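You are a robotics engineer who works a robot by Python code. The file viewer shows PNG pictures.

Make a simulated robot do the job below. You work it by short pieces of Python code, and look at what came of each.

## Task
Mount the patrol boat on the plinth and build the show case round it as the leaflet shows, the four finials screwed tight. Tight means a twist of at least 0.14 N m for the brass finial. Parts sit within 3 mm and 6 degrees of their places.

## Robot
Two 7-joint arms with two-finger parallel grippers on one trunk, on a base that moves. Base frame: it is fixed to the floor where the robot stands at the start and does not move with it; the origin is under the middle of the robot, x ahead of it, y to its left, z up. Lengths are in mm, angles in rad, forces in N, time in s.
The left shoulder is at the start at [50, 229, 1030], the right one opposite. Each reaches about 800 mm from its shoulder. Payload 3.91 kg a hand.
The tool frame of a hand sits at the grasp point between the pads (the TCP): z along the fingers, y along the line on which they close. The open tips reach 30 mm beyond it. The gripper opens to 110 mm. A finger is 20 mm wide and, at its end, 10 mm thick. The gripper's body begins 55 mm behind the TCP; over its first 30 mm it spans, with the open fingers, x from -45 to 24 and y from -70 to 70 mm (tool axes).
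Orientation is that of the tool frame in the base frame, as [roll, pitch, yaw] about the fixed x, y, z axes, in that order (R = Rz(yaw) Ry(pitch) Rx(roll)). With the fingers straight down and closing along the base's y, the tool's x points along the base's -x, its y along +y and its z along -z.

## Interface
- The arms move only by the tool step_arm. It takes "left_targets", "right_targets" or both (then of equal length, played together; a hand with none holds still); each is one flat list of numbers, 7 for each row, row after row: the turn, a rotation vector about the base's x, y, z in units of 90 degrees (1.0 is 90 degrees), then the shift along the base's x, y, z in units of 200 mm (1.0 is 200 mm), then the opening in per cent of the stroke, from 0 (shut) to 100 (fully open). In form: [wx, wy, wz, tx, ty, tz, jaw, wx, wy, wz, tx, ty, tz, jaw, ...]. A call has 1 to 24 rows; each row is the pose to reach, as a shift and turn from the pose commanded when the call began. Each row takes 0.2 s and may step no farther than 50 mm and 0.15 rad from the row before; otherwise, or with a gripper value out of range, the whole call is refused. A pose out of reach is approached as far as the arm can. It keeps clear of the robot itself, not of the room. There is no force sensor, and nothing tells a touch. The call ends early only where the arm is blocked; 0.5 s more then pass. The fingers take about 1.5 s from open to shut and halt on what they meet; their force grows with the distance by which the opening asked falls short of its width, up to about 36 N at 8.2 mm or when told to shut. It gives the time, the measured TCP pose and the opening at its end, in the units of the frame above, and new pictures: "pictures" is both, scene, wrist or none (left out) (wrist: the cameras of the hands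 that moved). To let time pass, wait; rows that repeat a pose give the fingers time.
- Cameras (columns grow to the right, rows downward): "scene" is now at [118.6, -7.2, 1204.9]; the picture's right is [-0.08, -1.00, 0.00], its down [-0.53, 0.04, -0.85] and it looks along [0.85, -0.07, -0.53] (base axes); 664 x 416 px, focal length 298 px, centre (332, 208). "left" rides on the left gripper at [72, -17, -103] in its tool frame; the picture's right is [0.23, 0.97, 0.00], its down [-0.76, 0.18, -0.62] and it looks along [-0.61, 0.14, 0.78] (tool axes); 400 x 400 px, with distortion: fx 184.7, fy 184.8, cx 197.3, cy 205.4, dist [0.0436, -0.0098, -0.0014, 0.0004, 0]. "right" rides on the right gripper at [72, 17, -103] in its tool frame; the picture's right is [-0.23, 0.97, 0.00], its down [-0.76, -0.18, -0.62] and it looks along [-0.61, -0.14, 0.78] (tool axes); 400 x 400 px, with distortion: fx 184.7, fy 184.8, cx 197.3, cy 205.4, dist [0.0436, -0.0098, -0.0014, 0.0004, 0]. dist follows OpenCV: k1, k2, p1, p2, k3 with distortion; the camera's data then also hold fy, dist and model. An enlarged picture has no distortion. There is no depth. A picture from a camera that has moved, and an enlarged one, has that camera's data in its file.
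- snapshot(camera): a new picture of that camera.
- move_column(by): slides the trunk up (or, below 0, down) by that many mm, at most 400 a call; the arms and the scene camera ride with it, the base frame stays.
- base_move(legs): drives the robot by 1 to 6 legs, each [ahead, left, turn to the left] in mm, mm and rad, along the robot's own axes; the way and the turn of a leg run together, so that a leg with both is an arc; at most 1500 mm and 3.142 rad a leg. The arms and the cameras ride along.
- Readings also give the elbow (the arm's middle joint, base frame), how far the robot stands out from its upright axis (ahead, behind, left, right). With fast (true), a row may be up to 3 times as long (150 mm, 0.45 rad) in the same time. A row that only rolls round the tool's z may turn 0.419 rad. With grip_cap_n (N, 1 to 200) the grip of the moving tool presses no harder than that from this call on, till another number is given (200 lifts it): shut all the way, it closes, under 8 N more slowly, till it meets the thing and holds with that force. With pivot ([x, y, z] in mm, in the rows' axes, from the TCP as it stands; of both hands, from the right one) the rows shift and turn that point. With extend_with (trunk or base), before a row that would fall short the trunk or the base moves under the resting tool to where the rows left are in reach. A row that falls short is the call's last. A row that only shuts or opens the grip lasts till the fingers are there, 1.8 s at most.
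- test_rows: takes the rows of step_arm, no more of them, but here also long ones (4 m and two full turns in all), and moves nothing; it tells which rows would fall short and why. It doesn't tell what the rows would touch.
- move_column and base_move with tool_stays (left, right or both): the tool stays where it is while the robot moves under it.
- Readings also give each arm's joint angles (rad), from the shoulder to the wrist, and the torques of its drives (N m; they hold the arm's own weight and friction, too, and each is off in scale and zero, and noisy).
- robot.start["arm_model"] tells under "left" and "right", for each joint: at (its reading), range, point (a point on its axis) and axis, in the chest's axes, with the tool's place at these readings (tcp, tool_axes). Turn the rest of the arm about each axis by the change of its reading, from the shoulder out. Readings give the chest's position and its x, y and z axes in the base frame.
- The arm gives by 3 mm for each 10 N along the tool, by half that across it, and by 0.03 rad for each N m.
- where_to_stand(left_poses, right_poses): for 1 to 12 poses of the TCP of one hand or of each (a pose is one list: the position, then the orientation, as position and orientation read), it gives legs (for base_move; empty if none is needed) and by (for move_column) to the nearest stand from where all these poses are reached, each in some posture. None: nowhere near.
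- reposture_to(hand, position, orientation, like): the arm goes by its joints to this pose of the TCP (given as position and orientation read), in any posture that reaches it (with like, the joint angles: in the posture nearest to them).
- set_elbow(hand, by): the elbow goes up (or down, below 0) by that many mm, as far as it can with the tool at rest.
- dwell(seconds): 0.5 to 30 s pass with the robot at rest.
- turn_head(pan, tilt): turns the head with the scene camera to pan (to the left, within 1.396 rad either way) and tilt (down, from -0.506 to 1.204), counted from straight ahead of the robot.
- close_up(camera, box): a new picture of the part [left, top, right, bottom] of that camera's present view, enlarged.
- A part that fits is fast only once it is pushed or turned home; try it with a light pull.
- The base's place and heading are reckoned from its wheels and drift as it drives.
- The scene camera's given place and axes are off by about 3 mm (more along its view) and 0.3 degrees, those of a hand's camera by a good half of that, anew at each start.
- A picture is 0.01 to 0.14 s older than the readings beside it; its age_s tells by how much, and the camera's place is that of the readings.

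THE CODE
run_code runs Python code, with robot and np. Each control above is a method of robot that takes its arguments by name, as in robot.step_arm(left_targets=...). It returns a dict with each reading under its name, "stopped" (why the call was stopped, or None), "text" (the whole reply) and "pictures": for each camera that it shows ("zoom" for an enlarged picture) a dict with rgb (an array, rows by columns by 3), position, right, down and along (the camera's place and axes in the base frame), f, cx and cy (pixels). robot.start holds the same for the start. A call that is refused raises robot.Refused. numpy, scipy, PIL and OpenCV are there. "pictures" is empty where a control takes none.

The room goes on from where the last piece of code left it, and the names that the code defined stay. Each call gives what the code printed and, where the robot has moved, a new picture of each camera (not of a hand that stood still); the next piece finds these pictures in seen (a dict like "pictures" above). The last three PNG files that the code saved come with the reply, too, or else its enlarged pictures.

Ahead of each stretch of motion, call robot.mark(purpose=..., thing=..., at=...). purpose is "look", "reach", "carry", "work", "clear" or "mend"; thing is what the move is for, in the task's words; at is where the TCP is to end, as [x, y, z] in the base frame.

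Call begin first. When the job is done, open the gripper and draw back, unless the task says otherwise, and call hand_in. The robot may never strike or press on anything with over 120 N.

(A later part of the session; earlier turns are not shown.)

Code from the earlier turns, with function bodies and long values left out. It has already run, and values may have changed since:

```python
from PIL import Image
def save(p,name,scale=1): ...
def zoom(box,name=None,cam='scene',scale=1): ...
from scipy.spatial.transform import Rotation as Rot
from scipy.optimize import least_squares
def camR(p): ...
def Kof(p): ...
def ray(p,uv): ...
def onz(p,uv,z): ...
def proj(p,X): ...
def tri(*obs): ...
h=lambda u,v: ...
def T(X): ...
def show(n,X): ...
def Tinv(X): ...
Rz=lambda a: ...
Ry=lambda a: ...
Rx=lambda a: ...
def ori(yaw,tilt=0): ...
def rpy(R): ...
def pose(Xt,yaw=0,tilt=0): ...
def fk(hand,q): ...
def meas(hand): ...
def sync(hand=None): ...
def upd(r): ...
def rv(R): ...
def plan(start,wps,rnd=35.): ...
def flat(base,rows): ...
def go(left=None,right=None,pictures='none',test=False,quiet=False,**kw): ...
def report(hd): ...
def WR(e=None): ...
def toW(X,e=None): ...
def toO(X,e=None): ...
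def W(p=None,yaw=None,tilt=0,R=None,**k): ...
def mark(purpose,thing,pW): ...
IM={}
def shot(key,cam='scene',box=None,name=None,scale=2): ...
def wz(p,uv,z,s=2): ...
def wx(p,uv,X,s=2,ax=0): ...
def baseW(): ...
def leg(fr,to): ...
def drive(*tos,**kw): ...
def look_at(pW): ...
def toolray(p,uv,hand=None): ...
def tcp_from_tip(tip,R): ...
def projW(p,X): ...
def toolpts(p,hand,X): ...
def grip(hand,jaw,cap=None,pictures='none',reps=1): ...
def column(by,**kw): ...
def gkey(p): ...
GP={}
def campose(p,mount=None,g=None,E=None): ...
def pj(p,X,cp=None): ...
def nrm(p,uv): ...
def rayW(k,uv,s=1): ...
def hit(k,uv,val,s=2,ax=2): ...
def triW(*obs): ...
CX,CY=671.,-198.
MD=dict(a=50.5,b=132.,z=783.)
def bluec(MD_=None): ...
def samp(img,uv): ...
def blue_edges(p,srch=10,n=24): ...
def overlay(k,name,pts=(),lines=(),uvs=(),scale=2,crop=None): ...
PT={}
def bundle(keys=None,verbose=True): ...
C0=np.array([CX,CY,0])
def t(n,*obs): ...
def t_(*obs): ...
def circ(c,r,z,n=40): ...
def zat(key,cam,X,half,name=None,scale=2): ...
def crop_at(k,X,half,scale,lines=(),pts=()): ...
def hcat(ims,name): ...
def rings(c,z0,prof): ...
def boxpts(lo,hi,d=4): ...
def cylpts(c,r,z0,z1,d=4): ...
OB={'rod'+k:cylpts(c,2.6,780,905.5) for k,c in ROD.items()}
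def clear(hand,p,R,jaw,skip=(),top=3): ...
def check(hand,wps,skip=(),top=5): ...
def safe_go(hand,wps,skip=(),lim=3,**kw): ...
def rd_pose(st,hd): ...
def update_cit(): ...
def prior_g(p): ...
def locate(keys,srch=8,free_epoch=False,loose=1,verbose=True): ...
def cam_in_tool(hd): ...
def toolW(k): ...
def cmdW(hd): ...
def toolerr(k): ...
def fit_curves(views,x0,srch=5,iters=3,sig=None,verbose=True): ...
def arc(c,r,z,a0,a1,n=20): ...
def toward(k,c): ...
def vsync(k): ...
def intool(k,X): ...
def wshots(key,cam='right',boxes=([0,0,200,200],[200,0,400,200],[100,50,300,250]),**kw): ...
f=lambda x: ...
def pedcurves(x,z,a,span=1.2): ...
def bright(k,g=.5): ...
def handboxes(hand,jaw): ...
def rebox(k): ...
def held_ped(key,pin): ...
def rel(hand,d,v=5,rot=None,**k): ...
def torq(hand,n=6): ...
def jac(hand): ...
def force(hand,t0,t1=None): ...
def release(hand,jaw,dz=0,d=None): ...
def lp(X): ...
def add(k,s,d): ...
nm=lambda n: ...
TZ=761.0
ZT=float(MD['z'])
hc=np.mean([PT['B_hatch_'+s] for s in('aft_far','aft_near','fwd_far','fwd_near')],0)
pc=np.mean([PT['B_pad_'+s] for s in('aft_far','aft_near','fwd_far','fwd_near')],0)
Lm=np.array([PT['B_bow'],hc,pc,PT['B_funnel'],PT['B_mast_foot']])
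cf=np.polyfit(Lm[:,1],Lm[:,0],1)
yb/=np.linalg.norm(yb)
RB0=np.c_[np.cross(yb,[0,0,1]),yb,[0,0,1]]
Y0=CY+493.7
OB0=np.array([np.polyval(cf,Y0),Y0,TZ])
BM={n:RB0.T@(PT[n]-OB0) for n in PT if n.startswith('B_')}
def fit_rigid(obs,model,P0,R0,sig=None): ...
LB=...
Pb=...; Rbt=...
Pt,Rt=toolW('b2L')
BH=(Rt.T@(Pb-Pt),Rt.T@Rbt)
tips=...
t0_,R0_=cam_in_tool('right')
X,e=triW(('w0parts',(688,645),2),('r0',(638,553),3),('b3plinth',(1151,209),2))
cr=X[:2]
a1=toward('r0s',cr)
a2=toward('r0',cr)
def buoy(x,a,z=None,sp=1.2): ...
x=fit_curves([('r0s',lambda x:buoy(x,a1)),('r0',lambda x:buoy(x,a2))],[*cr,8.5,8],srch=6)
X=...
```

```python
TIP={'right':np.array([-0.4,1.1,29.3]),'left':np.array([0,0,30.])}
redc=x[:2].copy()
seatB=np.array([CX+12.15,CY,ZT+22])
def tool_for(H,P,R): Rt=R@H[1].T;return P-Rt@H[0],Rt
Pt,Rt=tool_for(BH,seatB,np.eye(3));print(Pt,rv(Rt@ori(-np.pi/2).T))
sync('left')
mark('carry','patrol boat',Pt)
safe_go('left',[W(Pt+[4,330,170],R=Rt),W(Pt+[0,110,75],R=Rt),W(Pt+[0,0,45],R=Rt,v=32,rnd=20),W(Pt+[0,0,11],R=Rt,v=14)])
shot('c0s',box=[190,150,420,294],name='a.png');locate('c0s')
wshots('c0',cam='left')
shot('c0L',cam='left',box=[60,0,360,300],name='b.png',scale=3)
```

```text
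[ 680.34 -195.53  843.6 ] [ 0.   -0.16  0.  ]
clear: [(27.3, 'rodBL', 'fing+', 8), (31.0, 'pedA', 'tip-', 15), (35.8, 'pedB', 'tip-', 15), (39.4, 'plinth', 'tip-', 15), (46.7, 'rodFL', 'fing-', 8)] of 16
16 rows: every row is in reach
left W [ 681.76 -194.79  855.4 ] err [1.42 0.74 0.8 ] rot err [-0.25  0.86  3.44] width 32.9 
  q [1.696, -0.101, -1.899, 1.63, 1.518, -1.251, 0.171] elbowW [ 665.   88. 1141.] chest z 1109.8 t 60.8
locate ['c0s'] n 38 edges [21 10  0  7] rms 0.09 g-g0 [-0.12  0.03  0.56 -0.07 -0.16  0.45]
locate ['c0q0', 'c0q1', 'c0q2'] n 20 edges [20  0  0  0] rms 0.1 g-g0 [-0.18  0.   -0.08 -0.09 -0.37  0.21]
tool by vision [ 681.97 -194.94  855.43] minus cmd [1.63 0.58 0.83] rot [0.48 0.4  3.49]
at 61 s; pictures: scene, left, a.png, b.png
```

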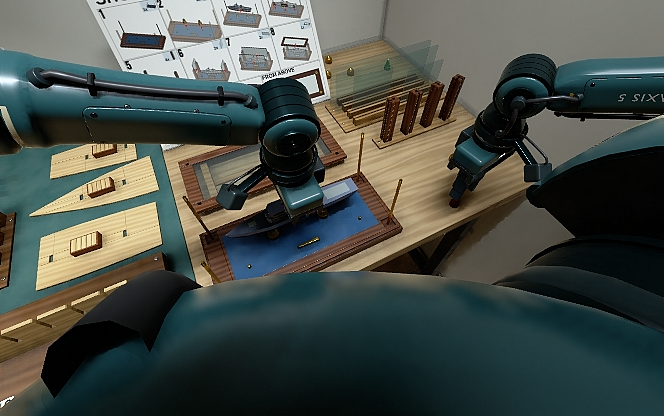

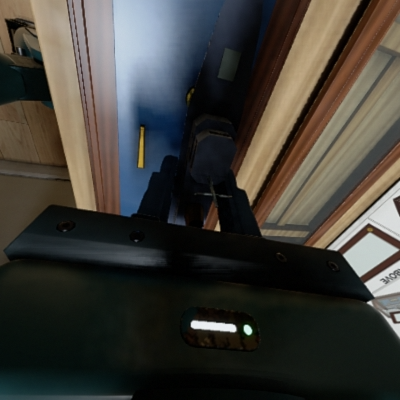

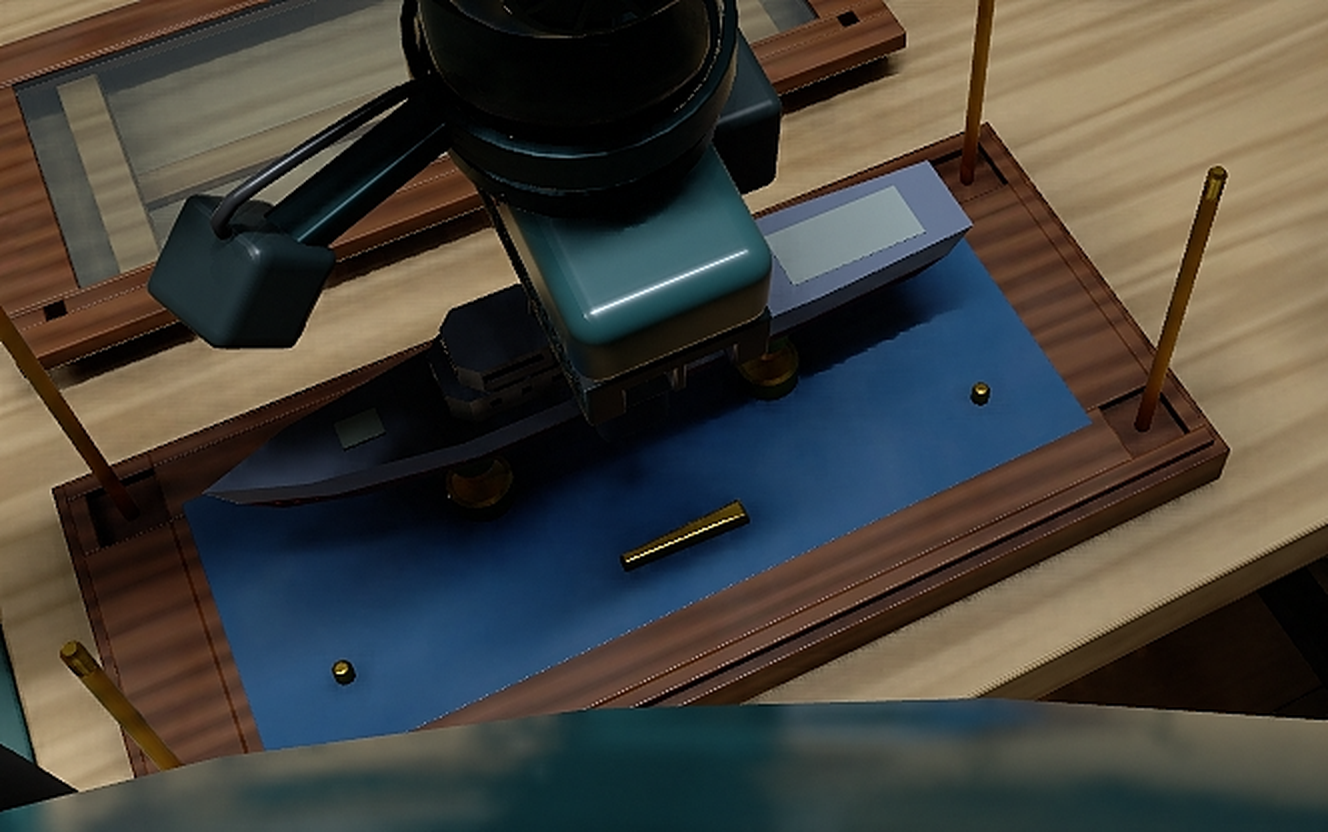

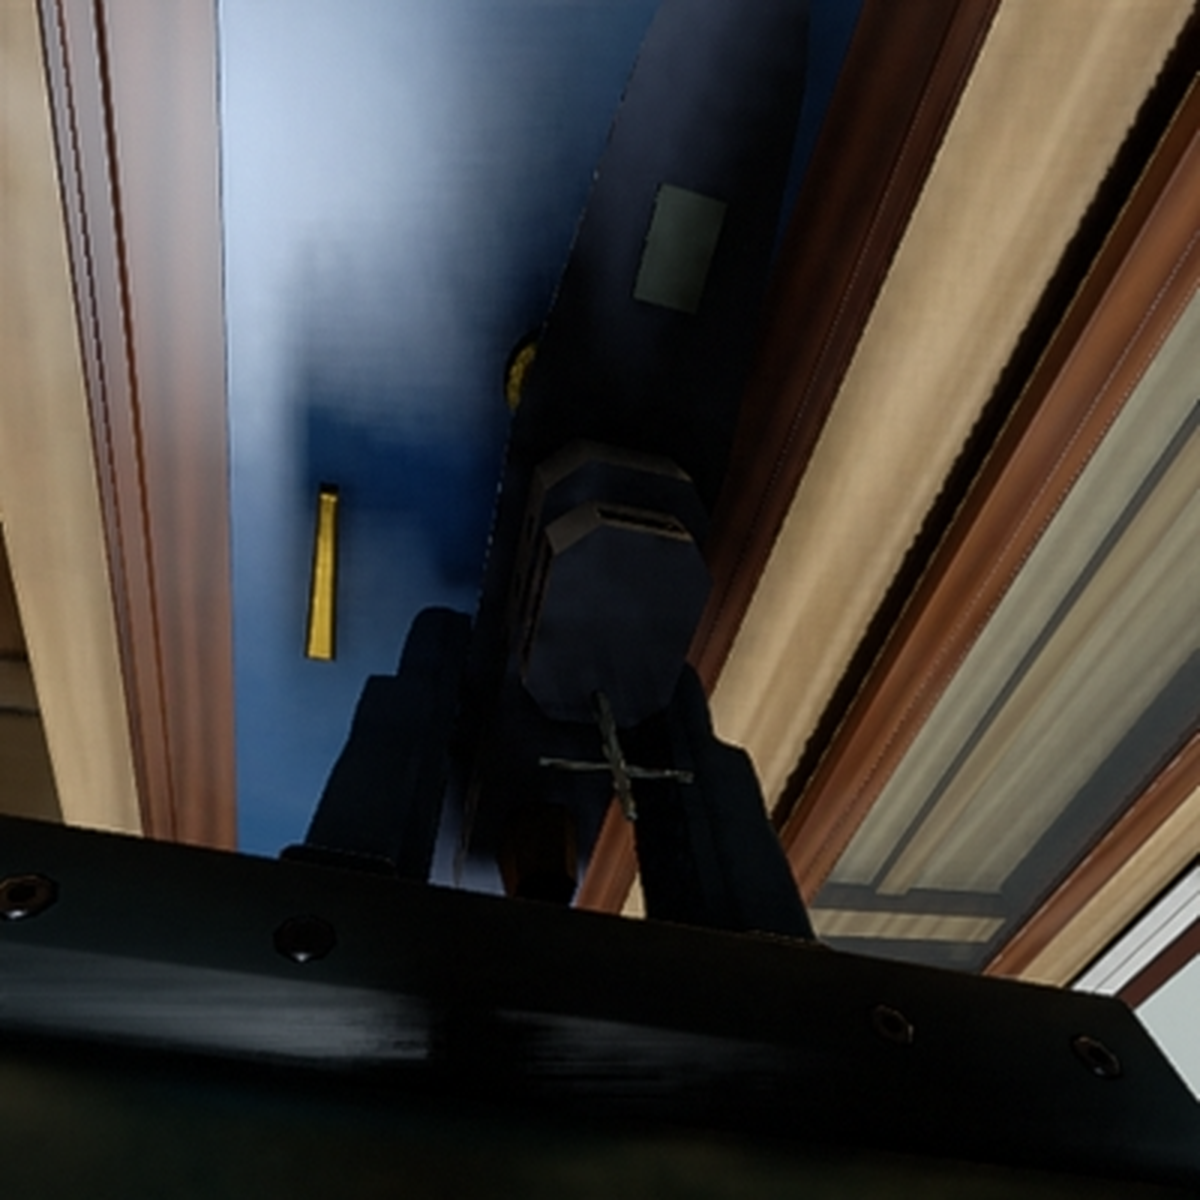

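```python
def poly(P,n=8,m=.12):
    P=np.array(P,float);return [np.linspace(P[i]+(P[(i+1)%len(P)]-P[i])*m,P[(i+1)%len(P)]+(P[i]-P[(i+1)%len(P)])*m,n) for i in range(len(P))]
HATCH=poly([[-4.3,67.9,21.7],[4.3,67.9,21.7],[4.3,79.8,21.7],[-4.3,79.8,21.7]]);PAD=poly([[-9.85,-98.2,21.3],[9.85,-98.2,21.3],[9.85,-54.2,21.3],[-9.85,-54.2,21.3]])
def boat_pose(key):
    shot(key+'s',box=[190,150,420,294]);zat(key+'s1','scene',seatB+[0,75,28],35);zat(key+'s2','scene',seatB+[0,-78,28],35);locate([key+'s',key+'s1',key+'s2'])
    wshots(key,cam='left');shot(key+'h',cam='left',box=[180,25,275,120])
    P_,R_=toolW(key+'full');P0=P_+R_@BH[0];R0=R_@BH[1];print('by hand',P0-seatB,rv(R0)*1000)
    def mk(cs): return lambda x:[P0+x[:3]+c@(Rot.from_rotvec(x[3:]/1000).as_matrix()@R0).T for c in cs]
    x=fit_curves([(key+'s1',mk(HATCH)),(key+'s2',mk([PAD[0],PAD[1][:6],PAD[3][2:]])),(key+'h',mk(HATCH))],np.zeros(6),srch=6,sig=[2,2,2,4,4,6])
    P1=P0+x[:3];R1=Rot.from_rotvec(x[3:]/1000).as_matrix()@R0;print('boat off',P1-seatB,'rot',rv(R1)*1000)
    hcat([crop_at(bright(key+'s1'),P1+R1@[0,74,21],50,4,mk(HATCH)(x)),crop_at(key+'s2',P1+R1@[0,-76,21],100,2,mk(PAD)(x)),crop_at(bright(key+'h'),P1+R1@[0,74,21],100,2,mk(HATCH)(x))],'a.png');IM.pop('_b')
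    return P1,R1
Pb,Rbt=boat_pose('c0')
```

```text
locate ['c0s', 'c0s1', 'c0s2'] n 54 edges [24 20  0 10] rms 0.09 g-g0 [-0.15  0.09  0.69 -0.   -0.05  0.67]
locate ['c0q0', 'c0q1', 'c0q2'] n 20 edges [20  0  0  0] rms 0.1 g-g0 [-0.18  0.   -0.08 -0.09 -0.37  0.2 ]
tool by vision [ 681.97 -194.94  855.43] minus cmd [1.63 0.58 0.83] rot [0.49 0.4  3.5 ]
by hand [ 1.62  0.61 11.83] [0.49 0.4  3.5 ]
fit [-0.5   0.08  0.48  3.07 -0.99  0.04] med 0.18
boat off [ 1.12  0.7  12.3 ] rot [ 3.55 -0.59  3.54]
at 61 s; pictures: a.png
```

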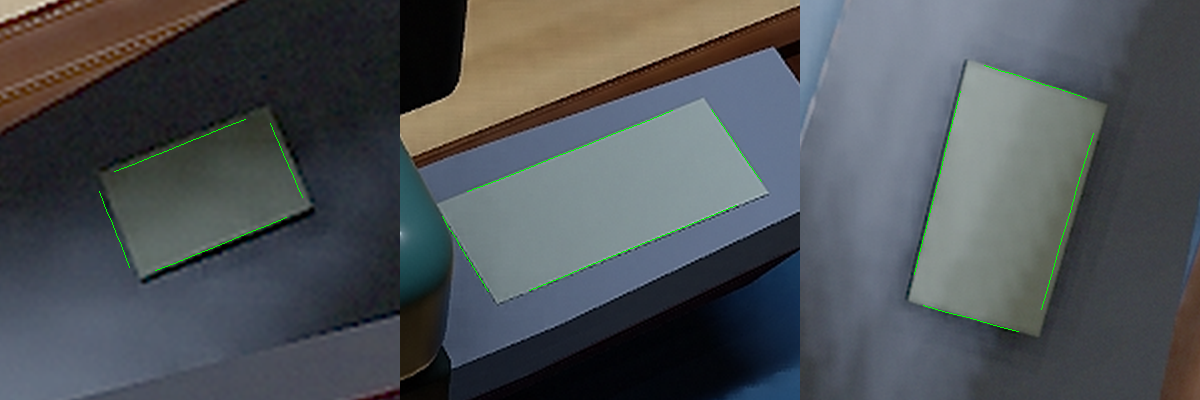

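```python
rel('left',[-1.2,-0.65,-5.0],v=3,rot=[0,0,-0.003])
Pb,Rbt=boat_pose('c1')
```

```text
left W [ 679.35 -195.83  851.1 ] err [0.21 0.35 1.5 ] rot err [-2.25  0.87 -1.56] width 32.9 
  q [1.689, -0.105, -1.906, 1.632, 1.51, -1.246, 0.171] elbowW [ 665.   85. 1140.] chest z 1109.8 t 61.7
locate ['c1s', 'c1s1', 'c1s2'] n 52 edges [24 18  0 10] rms 0.09 g-g0 [-0.15  0.09  0.69 -0.   -0.08  0.67]
locate ['c1q0', 'c1q1', 'c1q2'] n 19 edges [19  0  0  0] rms 0.08 g-g0 [ 0.5  -0.01  0.2  -0.1   0.25  0.26]
tool by vision [ 680.14 -195.26  850.95] minus cmd [1.   0.92 1.35] rot [-0.81 -0.22 -2.06]
by hand [-0.2   0.23  7.35] [-0.81 -0.22 -5.06]
fit [-0.87  0.08  1.39  1.4  -1.08 -2.19] med 0.05
boat off [-1.07  0.31  8.75] rot [ 0.59 -1.3  -7.25]
at 62 s; pictures: scene, left, a.png
```

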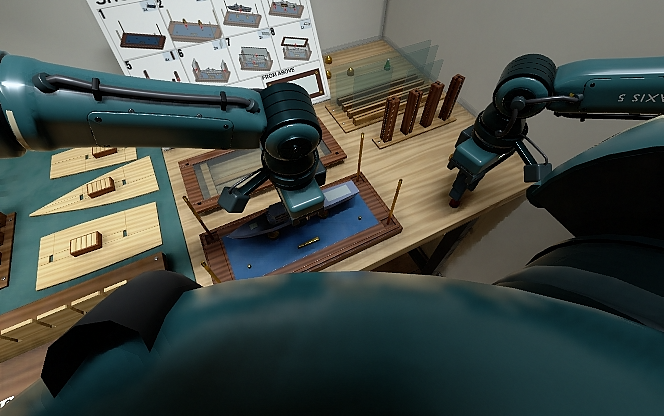

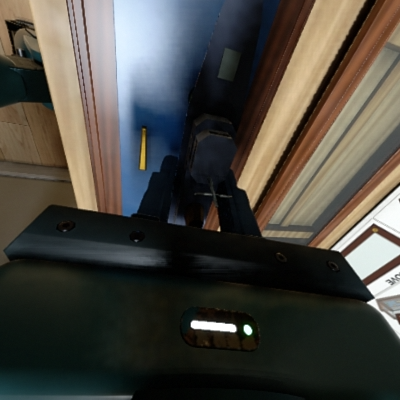

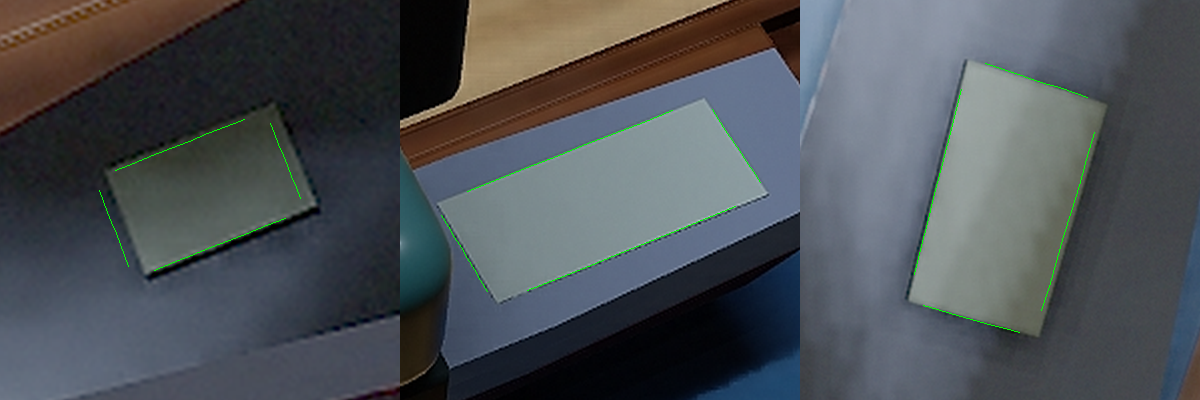

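```python
kc=np.array([CX-28,CY,ZT+3])
zat('key1','scene',kc,20)
ims=[crop_at('key1',kc,130,2.5),crop_at('p1cq1',kc,80,4),crop_at('p2gq0',kc,80,4)]
hcat(ims,'a.png')
print([pj(IM[k],kc)[0] for k in('key1','p1cq1','p2gq0')])
zat('c1key','left',kc,40,name='b.png')
```

```text
[array([331.82, 208.28]), array([113.5 , 213.96]), array([231.76, 249.68])]
at 62 s; pictures: a.png, b.png
```

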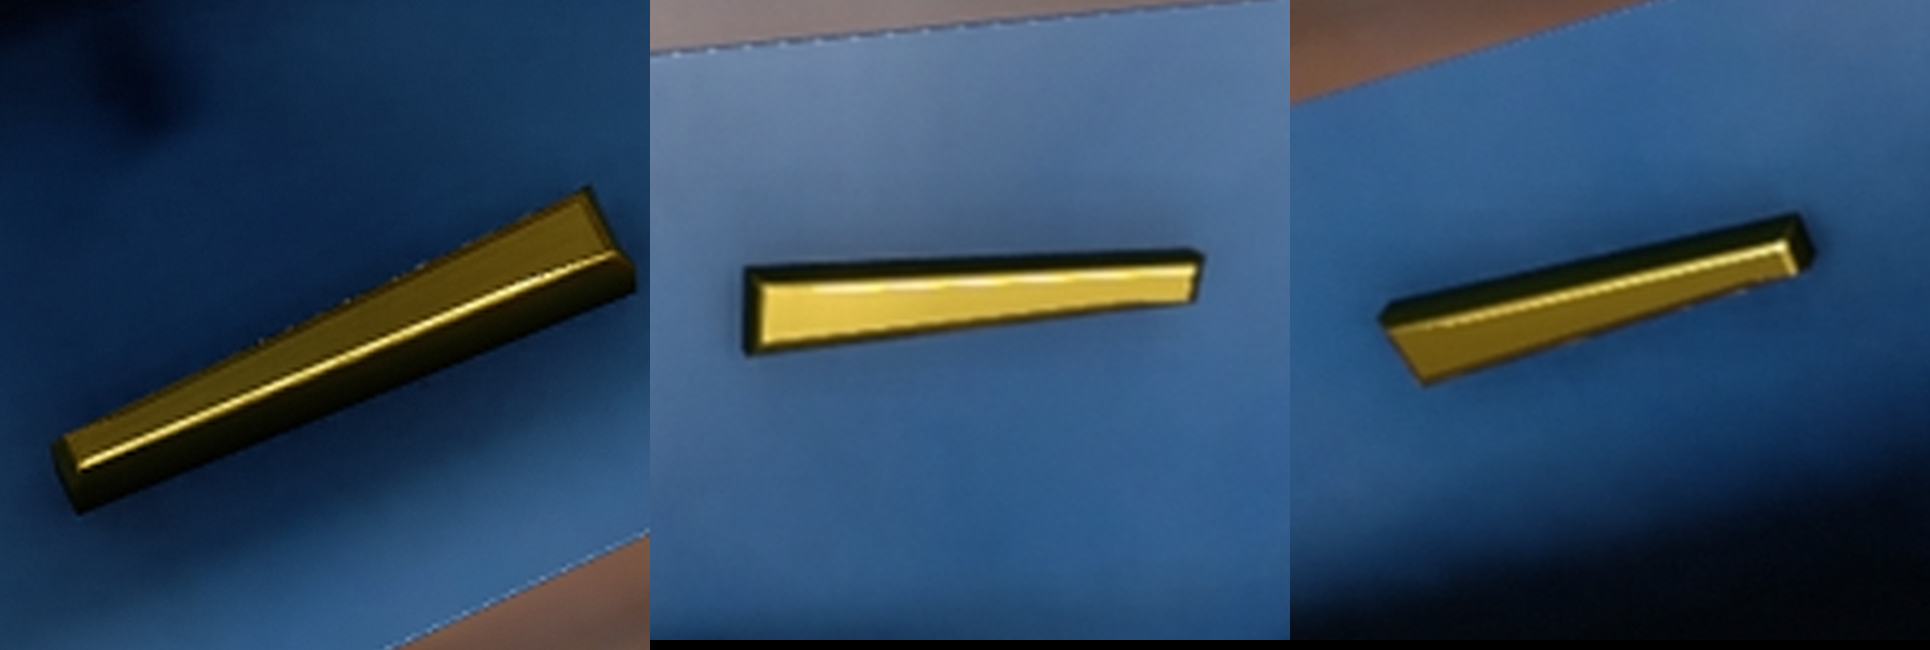

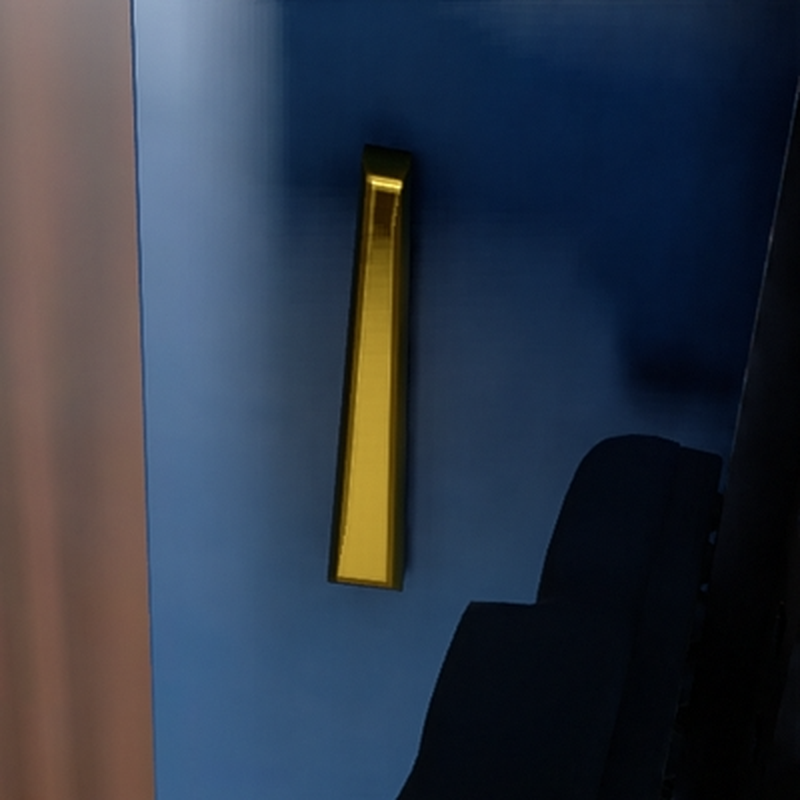

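```python
def uncrop(k,X,half,scale,uv,xoff=0):
    u=pj(IM[k],X)[0]*scale;hs=half*scale;return (np.array([int(u[0]-hs),int(u[1]-hs)])+np.array(uv)-[xoff,0])/scale
k1=lambda uv:('key1',uncrop('key1',kc,130,2.5,uv),1);k2=lambda uv:('p1cq1',uncrop('p1cq1',kc,80,4,uv,650),1);k3=lambda uv:('p2gq0',uncrop('p2gq0',kc,80,4,uv,1290),1)
for n,o in [('foot FL',k1((78,516))),('foot FL',k3((1799,212))),('foot FR',k1((635,290))),('foot FR',k3((1389,300))),('foot BL',k3((1814,246)))]: print(n,hit(o[0],o[1],ZT,1)-C0)
t('top FL',k1((79,470)),k2((1192,265)),k3((1782,241)));t('top FR',k1((610,251)),k2((763,285)));t('top BR',k1((580,201)),k2((763,344)),k3((1425,381)));t('top BL',k1((69,441)),k2((1188,297)),k3((1795,270)))
for n,uv,z in [('foot FL',(365,144),ZT),('foot BL',(411,152),ZT),('top FR',(337,578),ZT+5.3),('top BR',(387,583),ZT+5.3),('top FL',(371,179),ZT+5.3)]: print('left cam',n,hit('c1key',uv,z)-C0)
```

```text
foot FL [-31.99  19.83 784.35]
foot FL [-31.81  19.9  784.35]
foot FR [-33.33 -20.08 784.35]
foot FR [-33.53 -19.93 784.35]
foot BL [-28.73  19.9  784.35]
top FL [ 639.86 -179.24  788.35] rel [-31.14  18.76 788.35] [0.2, 0.2, 0.1]
top FR [ 638.38 -216.92  789.51] rel [-32.62 -18.92 789.51] [0.1, 0.1]
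top BR [ 643.31 -216.77  788.77] rel [-27.69 -18.77 788.77] [0.1, 0.1, 0.2]
top BL [ 642.28 -179.27  788.5 ] rel [-28.72  18.73 788.5 ] [0.1, 0.0, 0.1]
left cam foot FL [-32.01  20.56 784.35]
left cam foot BL [-28.29  20.58 784.35]
left cam top FR [-32.54 -17.73 789.65]
left cam top BR [-28.02 -17.62 789.65]
left cam top FL [-31.15  19.58 789.65]
at 62 s; pictures: none, as the robot has not moved
```

```python
t0=torq('left');mark('work','patrol boat',Pt)
p_,R_=cmdW('left')
go(left=[W(p_+[0.3,0.3,-2],R=Rz(.003)@R_,v=2),W(p_+[0.3,0.3,-11],v=3)])
force('left',t0)
Pb,Rbt=boat_pose('c2')
```

```text
left W [ 678.91 -195.9   845.1 ] err [-0.54 -0.03  6.5 ] rot err [ 1.76 -2.13  2.42] width 32.9 
  q [1.676, -0.11, -1.915, 1.625, 1.496, -1.241, 0.183] elbowW [ 665.   86. 1136.] chest z 1109.1 t 62.9
dtau [-3.41 -0.99 -2.55 -0.07  0.09  0.32 -0.03] force by hand [  0.85  -1.64 -10.57]
locate ['c2s', 'c2s1', 'c2s2'] n 59 edges [24 24  0 11] rms 0.73 g-g0 [-0.09 -0.16  0.92 -0.53 -0.35  0.12]
locate ['c2q0', 'c2q1', 'c2q2'] n 18 edges [18  0  0  0] rms 0.08 g-g0 [-0.12  0.   -0.05 -0.08 -0.28  0.18]
tool by vision [ 679.59 -195.59  844.96] minus cmd [0.15 0.28 6.36] rot [ 1.26 -1.98  3.07]
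by hand [-0.67 -0.01  1.37] [ 1.26 -1.98  3.07]
fit [-0.45  0.06  0.57  1.17 -0.88  0.61] med 0.14
boat off [-1.12  0.04  1.94] rot [ 2.43 -2.86  3.68]
at 63 s; pictures: scene, left, a.png
```

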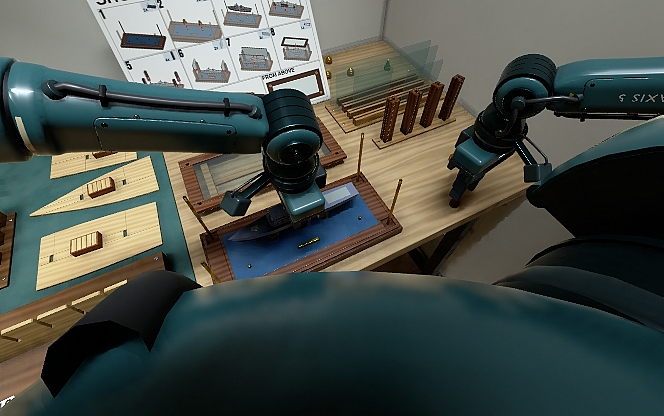

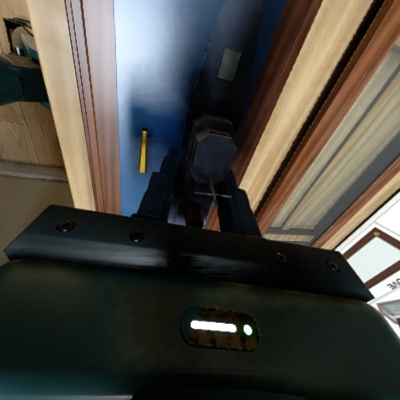

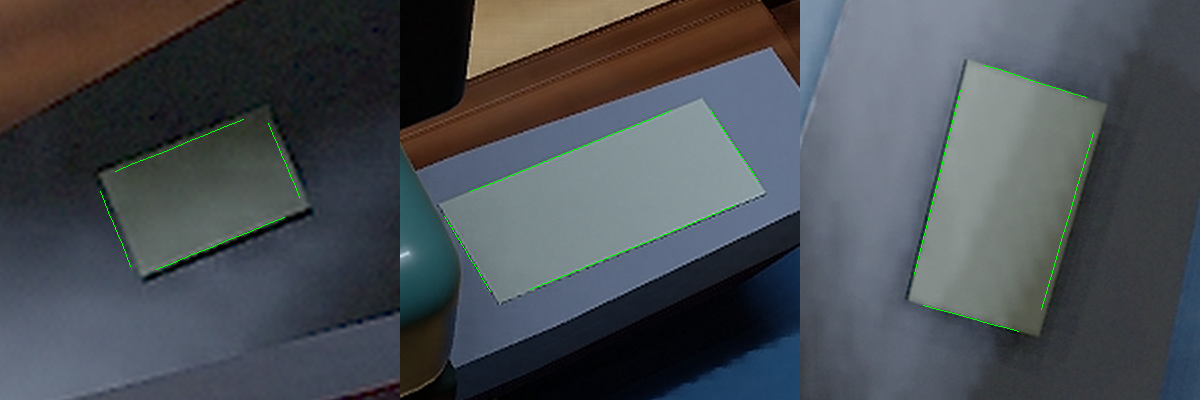

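```python
rel('left',[0.4,0,-4.5],v=2.5)
force('left',t0)
Pb,Rbt=boat_pose('c3')
```

```text
left W [ 678.91 -195.9   844.7 ] err [-0.94 -0.03 10.6 ] rot err [-1.23 -6.14  3.42] width 33.2 
  q [1.677, -0.112, -1.92, 1.623, 1.496, -1.234, 0.185] elbowW [ 663.   85. 1137.] chest z 1109.9 t 63.8
dtau [-6.   -1.21 -5.26  0.36  0.2   0.8   0.03] force by hand [  1.55  -3.81 -20.91]
locate ['c3s', 'c3s1', 'c3s2'] n 59 edges [24 24  0 11] rms 0.75 g-g0 [-0.11 -0.18  0.81 -0.5  -0.36  0.13]
locate ['c3q0', 'c3q1', 'c3q2'] n 19 edges [19  0  0  0] rms 0.07 g-g0 [ 0.19 -0.    0.08 -0.08 -0.01  0.2 ]
tool by vision [ 679.49 -195.78  844.41] minus cmd [-0.35  0.1  10.31] rot [-0.31 -5.36  2.94]
by hand [-0.65 -0.25  0.83] [-0.31 -5.36  2.94]
fit [-0.41  0.18  1.03  4.83 -0.66  2.69] med 0.2
boat off [-1.06 -0.07  1.86] rot [ 4.53 -6.02  5.62]
at 64 s; pictures: scene, a.png
```

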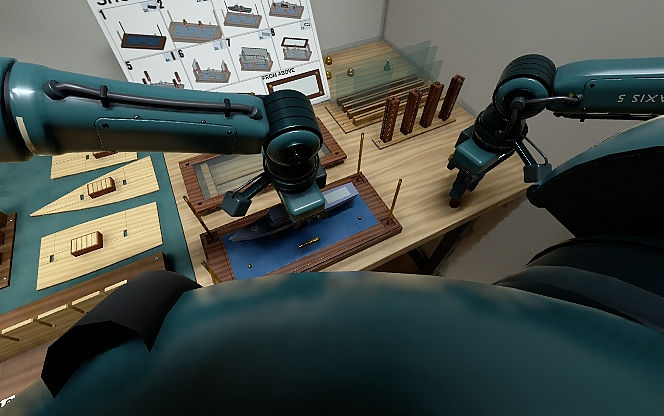

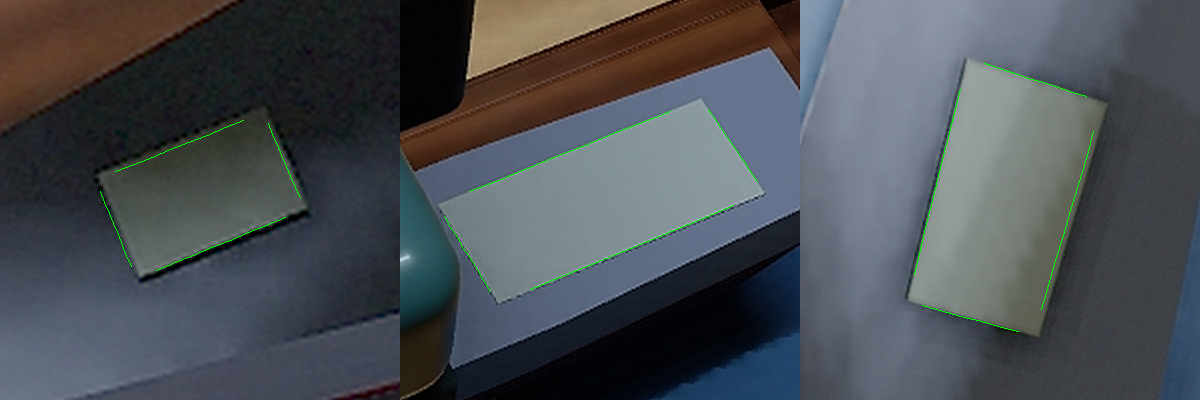

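```python
rel('left',[0,0,12.3],v=5)
force('left',t0)
wshots('c4',cam='left');
```

```text
left W [ 679.88 -194.42  846.7 ] err [0.04 1.45 0.3 ] rot err [-1.25 -0.14  2.43] width 33.2 
  q [1.684, -0.105, -1.911, 1.63, 1.504, -1.243, 0.18] elbowW [ 664.   89. 1140.] chest z 1110.3 t 64.8
dtau [ 0.19  0.9   0.23  0.06  0.13 -0.08 -0.08] force by hand [-0.57  0.66  1.16]
locate ['c4q0', 'c4q1', 'c4q2'] n 19 edges [19  0  0  0] rms 0.06 g-g0 [-0.02  0.   -0.01 -0.04 -0.1   0.09]
tool by vision [ 680.17 -194.54  847.37] minus cmd [0.33 1.33 0.97] rot [0.1  0.56 2.33]
at 65 s; pictures: scene, left, 367_zoom.png, 368_zoom.png, 369_zoom.png
```

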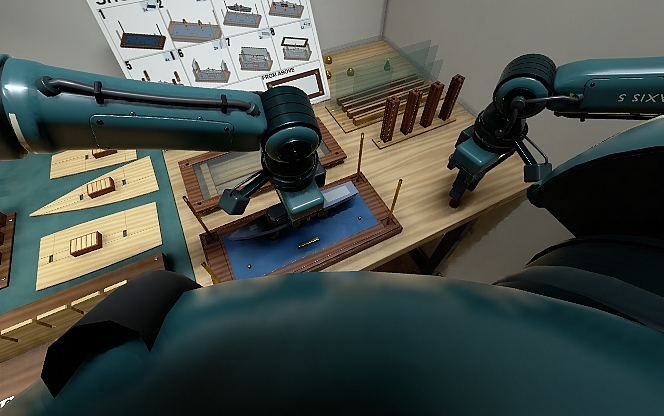

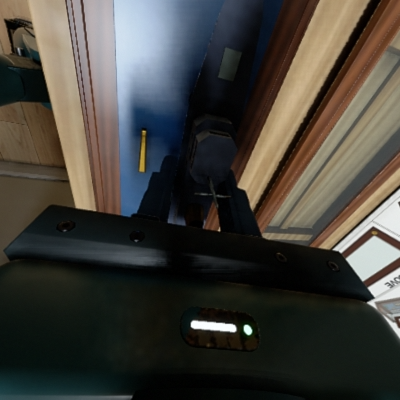

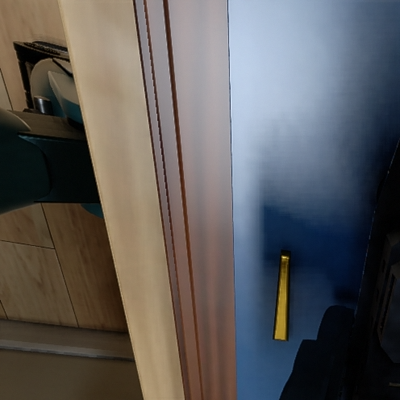

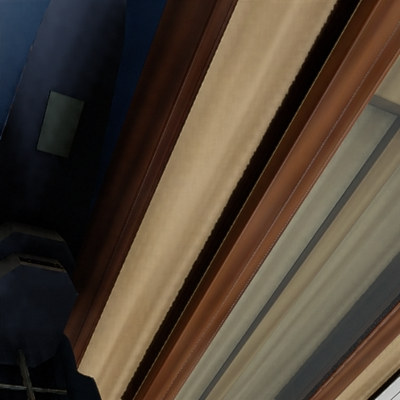

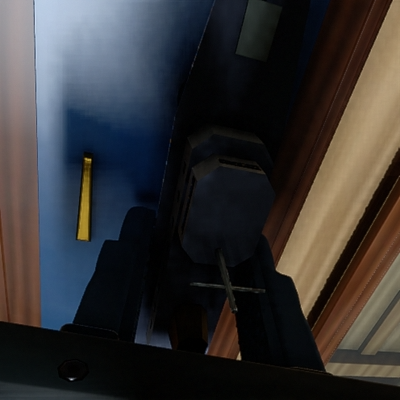

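```python
mark('work','patrol boat',Pt)
p_,R_=cmdW('left')
go(left=[W(p_+[0.3,-0.6,-6],v=3),W(p_+[0.8,-0.3,-18],v=4)],grip_cap_n=34)
force('left',t0)
Pb,Rbt=boat_pose('c5')
rel('left',[-0.5,0,17.5],v=6)
force('left',t0)
Pb,Rbt=boat_pose('c6')
```

```text
left W [ 680.5  -195.14  843.7 ] err [-0.14  1.04 15.3 ] rot err [-0.23 -6.14  0.41] width 32.8 
  q [1.67, -0.115, -1.929, 1.616, 1.491, -1.227, 0.182] elbowW [ 663.   86. 1139.] chest z 1114.8 t 66.2
dtau [-9.16 -1.37 -8.62  0.45  0.19  1.16  0.09] force by hand [  3.25  -5.53 -33.22]
locate ['c5s', 'c5s1', 'c5s2'] n 58 edges [24 24  0 10] rms 0.32 g-g0 [-0.09 -0.11  0.85 -0.46 -0.38  0.1 ]
locate ['c5q0', 'c5q1', 'c5q2'] n 20 edges [20  0  0  0] rms 0.07 g-g0 [-0.32  0.01 -0.14 -0.03 -0.35  0.05]
tool by vision [ 680.31 -195.13  843.91] minus cmd [-0.33  1.05 15.51] rot [-0.59 -5.46  1.32]
by hand [0.18 0.38 0.33] [-0.59 -5.46  1.32]
fit [-0.68  0.19  1.77  1.86 -0.75  0.82] med 0.13
boat off [-0.5   0.57  2.1 ] rot [ 1.27 -6.21  2.14]
left W [ 679.46 -195.45  846.4 ] err [-0.68  0.73  0.5 ] rot err [0.75 0.87 1.44] width 32.8 
  q [1.676, -0.11, -1.918, 1.623, 1.497, -1.236, 0.18] elbowW [ 665.   85. 1139.] chest z 1113.3 t 67.3
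dtau [ 0.28  0.81 -0.02  0.25  0.03 -0.06  0.01] force by hand [-0.15  0.49  0.59]
locate ['c6s', 'c6s1', 'c6s2'] n 52 edges [24 18  0 10] rms 0.21 g-g0 [-0.18  0.11  0.71 -0.01 -0.14  0.59]
locate ['c6q0', 'c6q1', 'c6q2'] n 20 edges [20  0  0  0] rms 0.12 g-g0 [-0.05  0.   -0.02 -0.08 -0.21  0.18]
tool by vision [ 680.55 -195.27  846.95] minus cmd [0.41 0.91 1.05] rot [0.69 1.22 1.18]
by hand [0.17 0.29 3.35] [0.69 1.22 1.18]
fit [-0.86  0.12  2.25 -1.48 -1.28 -1.13] med 0.18
boat off [-0.69  0.4   5.6 ] rot [-0.79 -0.06  0.05]
at 67 s; pictures: scene, a.png
```

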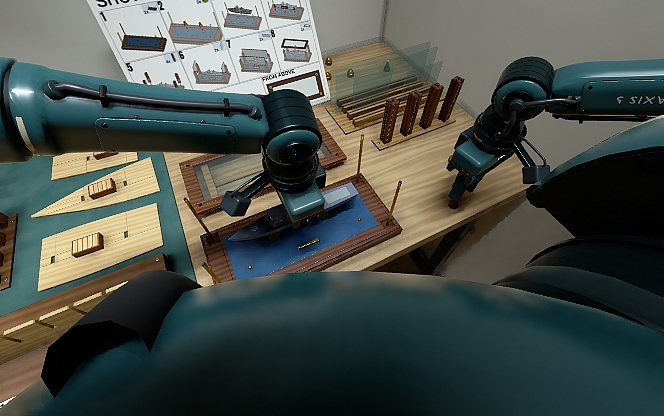

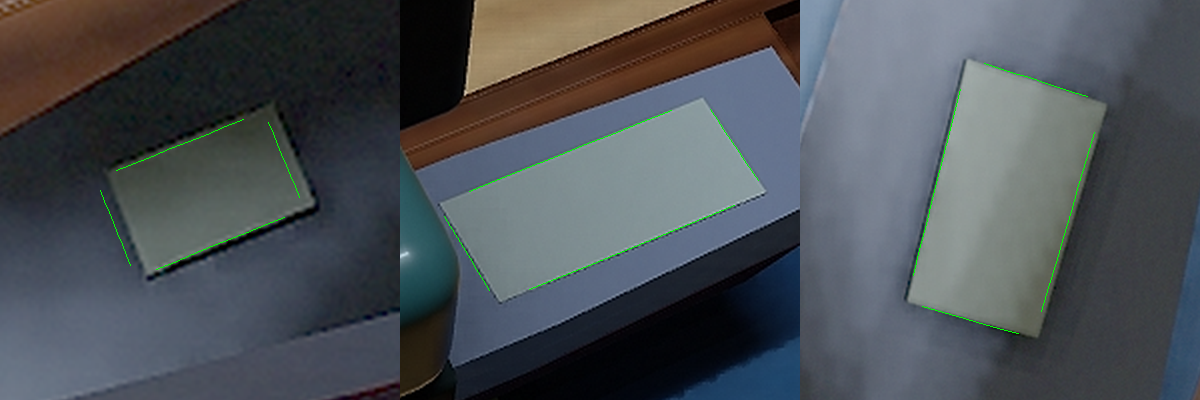

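```python
im=Image.fromarray(IM['lf3']['rgb']).crop((425,0,664,130)).resize((1434,780),Image.BICUBIC);im.save('a.png')
for n,a,b,c in [('deck stern near',(1165,399),(946,391),None),('deck stern far',(1161,339),(958,358),None),('waterline',(1138,443),(928,421),None),('keel stern',(1131,472),(922,445),None)]:
    X,e=triW(('b0boat',a,2),('s2boat',b,2));print(n,RB0.T@(X-OB0),e)
shot('lf4',box=[235,0,346,69],name='b.png')
```

```text
deck stern near [ -13.32 -111.74   20.88] [0.3, 0.3]
deck stern far [  14.12 -112.06   20.89] [0.1, 0.1]
waterline [ -14.14 -105.79   10.42] [0.4, 0.4]
keel stern [ -12.28 -103.89    1.46] [0.3, 0.3]
at 67 s; pictures: a.png, b.png
```

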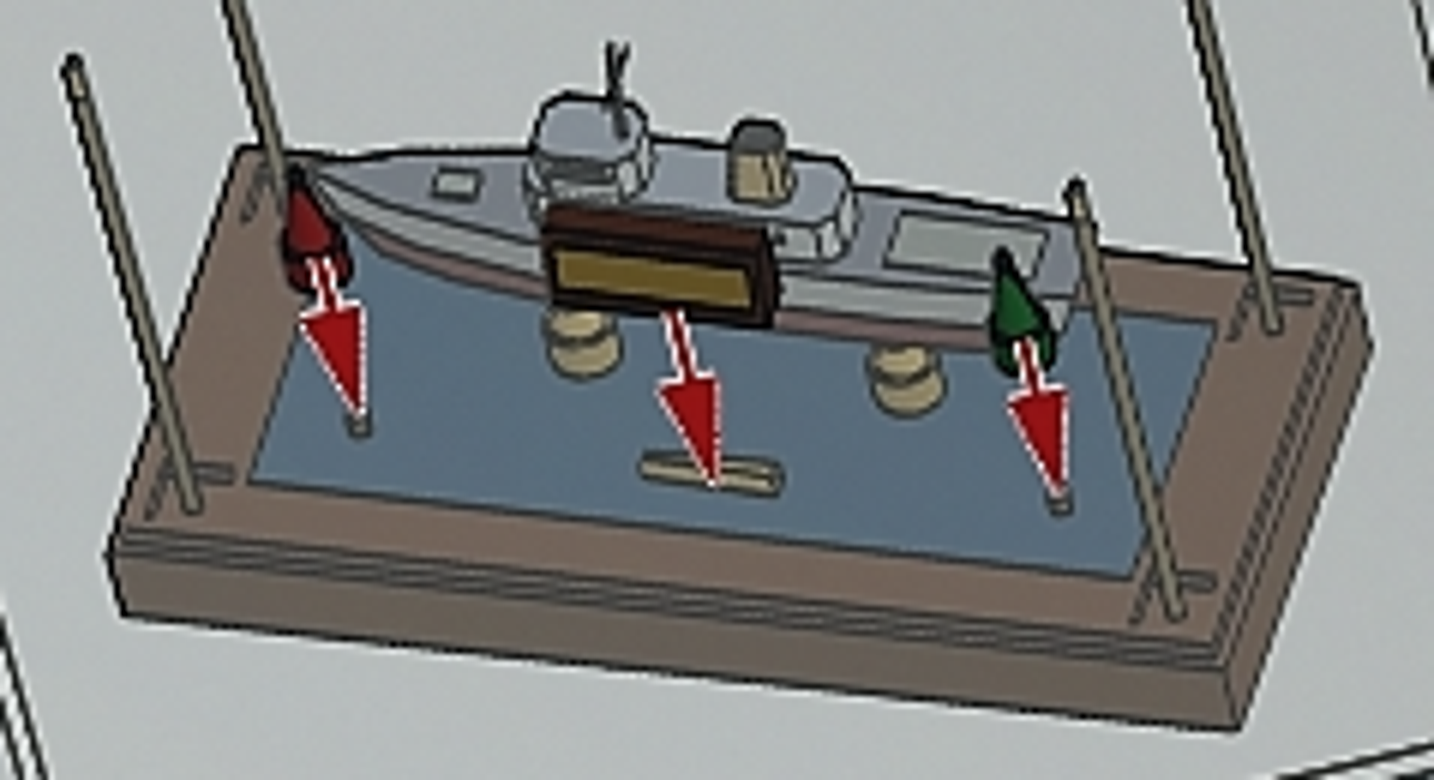

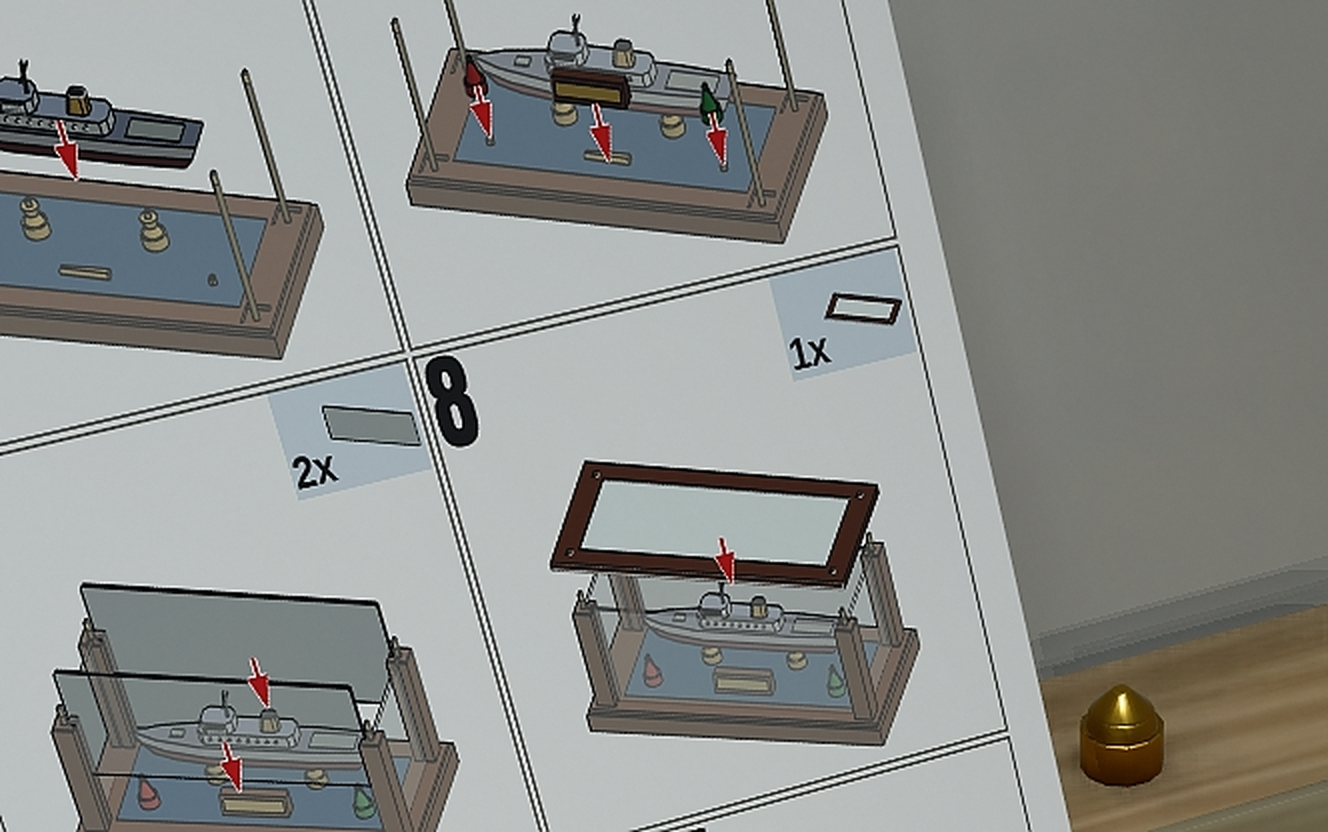

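```python
def dlt(P3,U3):
    A=[]
    for X,u in zip(np.array(P3)/100,np.array(U3)/1000):
        Xh=np.r_[X,1];A+=[np.r_[Xh,0,0,0,0,-u[0]*Xh],np.r_[0,0,0,0,Xh,-u[1]*Xh]]
    return np.linalg.svd(np.array(A))[2][-1].reshape(3,4)
P4=[[-50,131,0],[-50,-131,0],[50,-131,0],[-56,146,121],[-56,-146,121],[-56,146,-4],[-56,-146,-4],[56,-146,-4],[12.1,48.1,0],[12.1,-48.1,0],[-26,104,0],[-26,-104,0],[-75,166,-23.3],[-75,-166,-23.3],[75,-166,-23.3],[75,166,-5]]
U4=[[247,482],[1131,580],[1218,323],[71,63],[1075,186],[193,508],[1178,612],[1274,327],[586,354],[910,389],[360,428],[1062,508],[124,613],[1240,731],[1372,347],[243,149]]
PM=dlt(P4,U4);print('res',np.round([np.linalg.norm(lp(X)-u) for X,u in zip(P4,U4)],1))
for n,u,m in [('hatch',(457,185),(73.85,21.7)),('pad',(966,248),(-76.2,21.3)),('funnel',(757,133),(-20,45.9)),('mast foot',(623,132),(19.8,41.9))]:
    y=least_squares(lambda y:lp([12.1,y[0],y[1]])-u,[0,40]).x;print(n,y,'origin',y-m)
```

```text
res [0.7 1.7 1.5 0.4 1.4 2.4 1.7 1.9 4.3 1.9 1.5 0.9 2.5 1.9 2.8 3.9]
hatch [74.32 44.14] origin [ 0.47 22.44]
pad [-75.65  43.74] origin [ 0.55 22.44]
funnel [-20.23  70.25] origin [-0.23 24.35]
mast foot [20.31 65.66] origin [ 0.51 23.76]
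at 67 s; pictures: none, as the robot has not moved
```

```python
OB['boat']=np.concatenate([boxpts([-18,-112,0],[18,60,21]),boxpts([-10,60,0],[10,117,21]),boxpts([-13,-45,21],[13,50,34]),cylpts((0,-20),8,34,46),boxpts([-11,15,34],[11,46,42]),boxpts([-12,16,56],[12,20,58],2),cylpts((0,18),1.5,42,67)])+seatB+[0,0,1]
mark('clear','patrol boat',[680,190,960])
release('left',52,-2.2)
p_,R_=cmdW('left')
RparkL=ori(-np.pi/2,0.6)
safe_go('left',[W(p_-85*R_[:,2],R=R_,v=30,rnd=15),W([672,-60,975],R=ori(-np.pi/2,0.15),jaw=90),W([680,170,960],R=RparkL,jaw=110)])
shot('e0s',box=[190,150,420,294],name='a.png');locate('e0s')
shot('e0full',cam='left');zat('e0','left',[671,-170,810],55,name='b.png',scale=3);locate('e0',srch=10);toolerr('e0full')
```

```text
left W [ 680.23 -195.68  845.  ] err [0.09 0.5  1.3 ] rot err [0.75 0.87 1.44] width 51.7 
  q [1.672, -0.112, -1.922, 1.621, 1.494, -1.232, 0.18] elbowW [ 664.   86. 1142.] chest z 1113.5 t 68.2
clear: [(6.9, 'boat', 'tip-', 0), (29.9, 'plinth', 'tip-', 0), (31.9, 'rodFL', 'tip-', 6), (33.2, 'rodBL', 'tip+', 6), (37.1, 'pedA', 'tip-', 0)] of 13
13 rows: every row is in reach
left W [681.55 170.34 960.  ] err [1.55 0.34 0.  ] rot err [ 1.   -0.49  1.7 ] width 108.2 
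  q [1.651, 1.407, -1.639, 2.046, 2.091, -1.232, -1.028] elbowW [ 427.  442. 1116.] chest z 1111.2 t 71.3
locate ['e0s'] n 46 edges [21 12  3 10] rms 0.25 g-g0 [-0.14 -0.01  0.83 -0.19 -0.34  0.32]
locate ['e0'] n 68 edges [24  8 24 12] rms 0.15 g-g0 [ 0.35  0.48 -0.02 -1.   -0.86  0.71]
tool by vision [681.72 170.48 961.49] minus cmd [1.72 0.48 1.49] rot [-1.   -1.17  0.45]
at 71 s; pictures: scene, left, a.png, b.png
```

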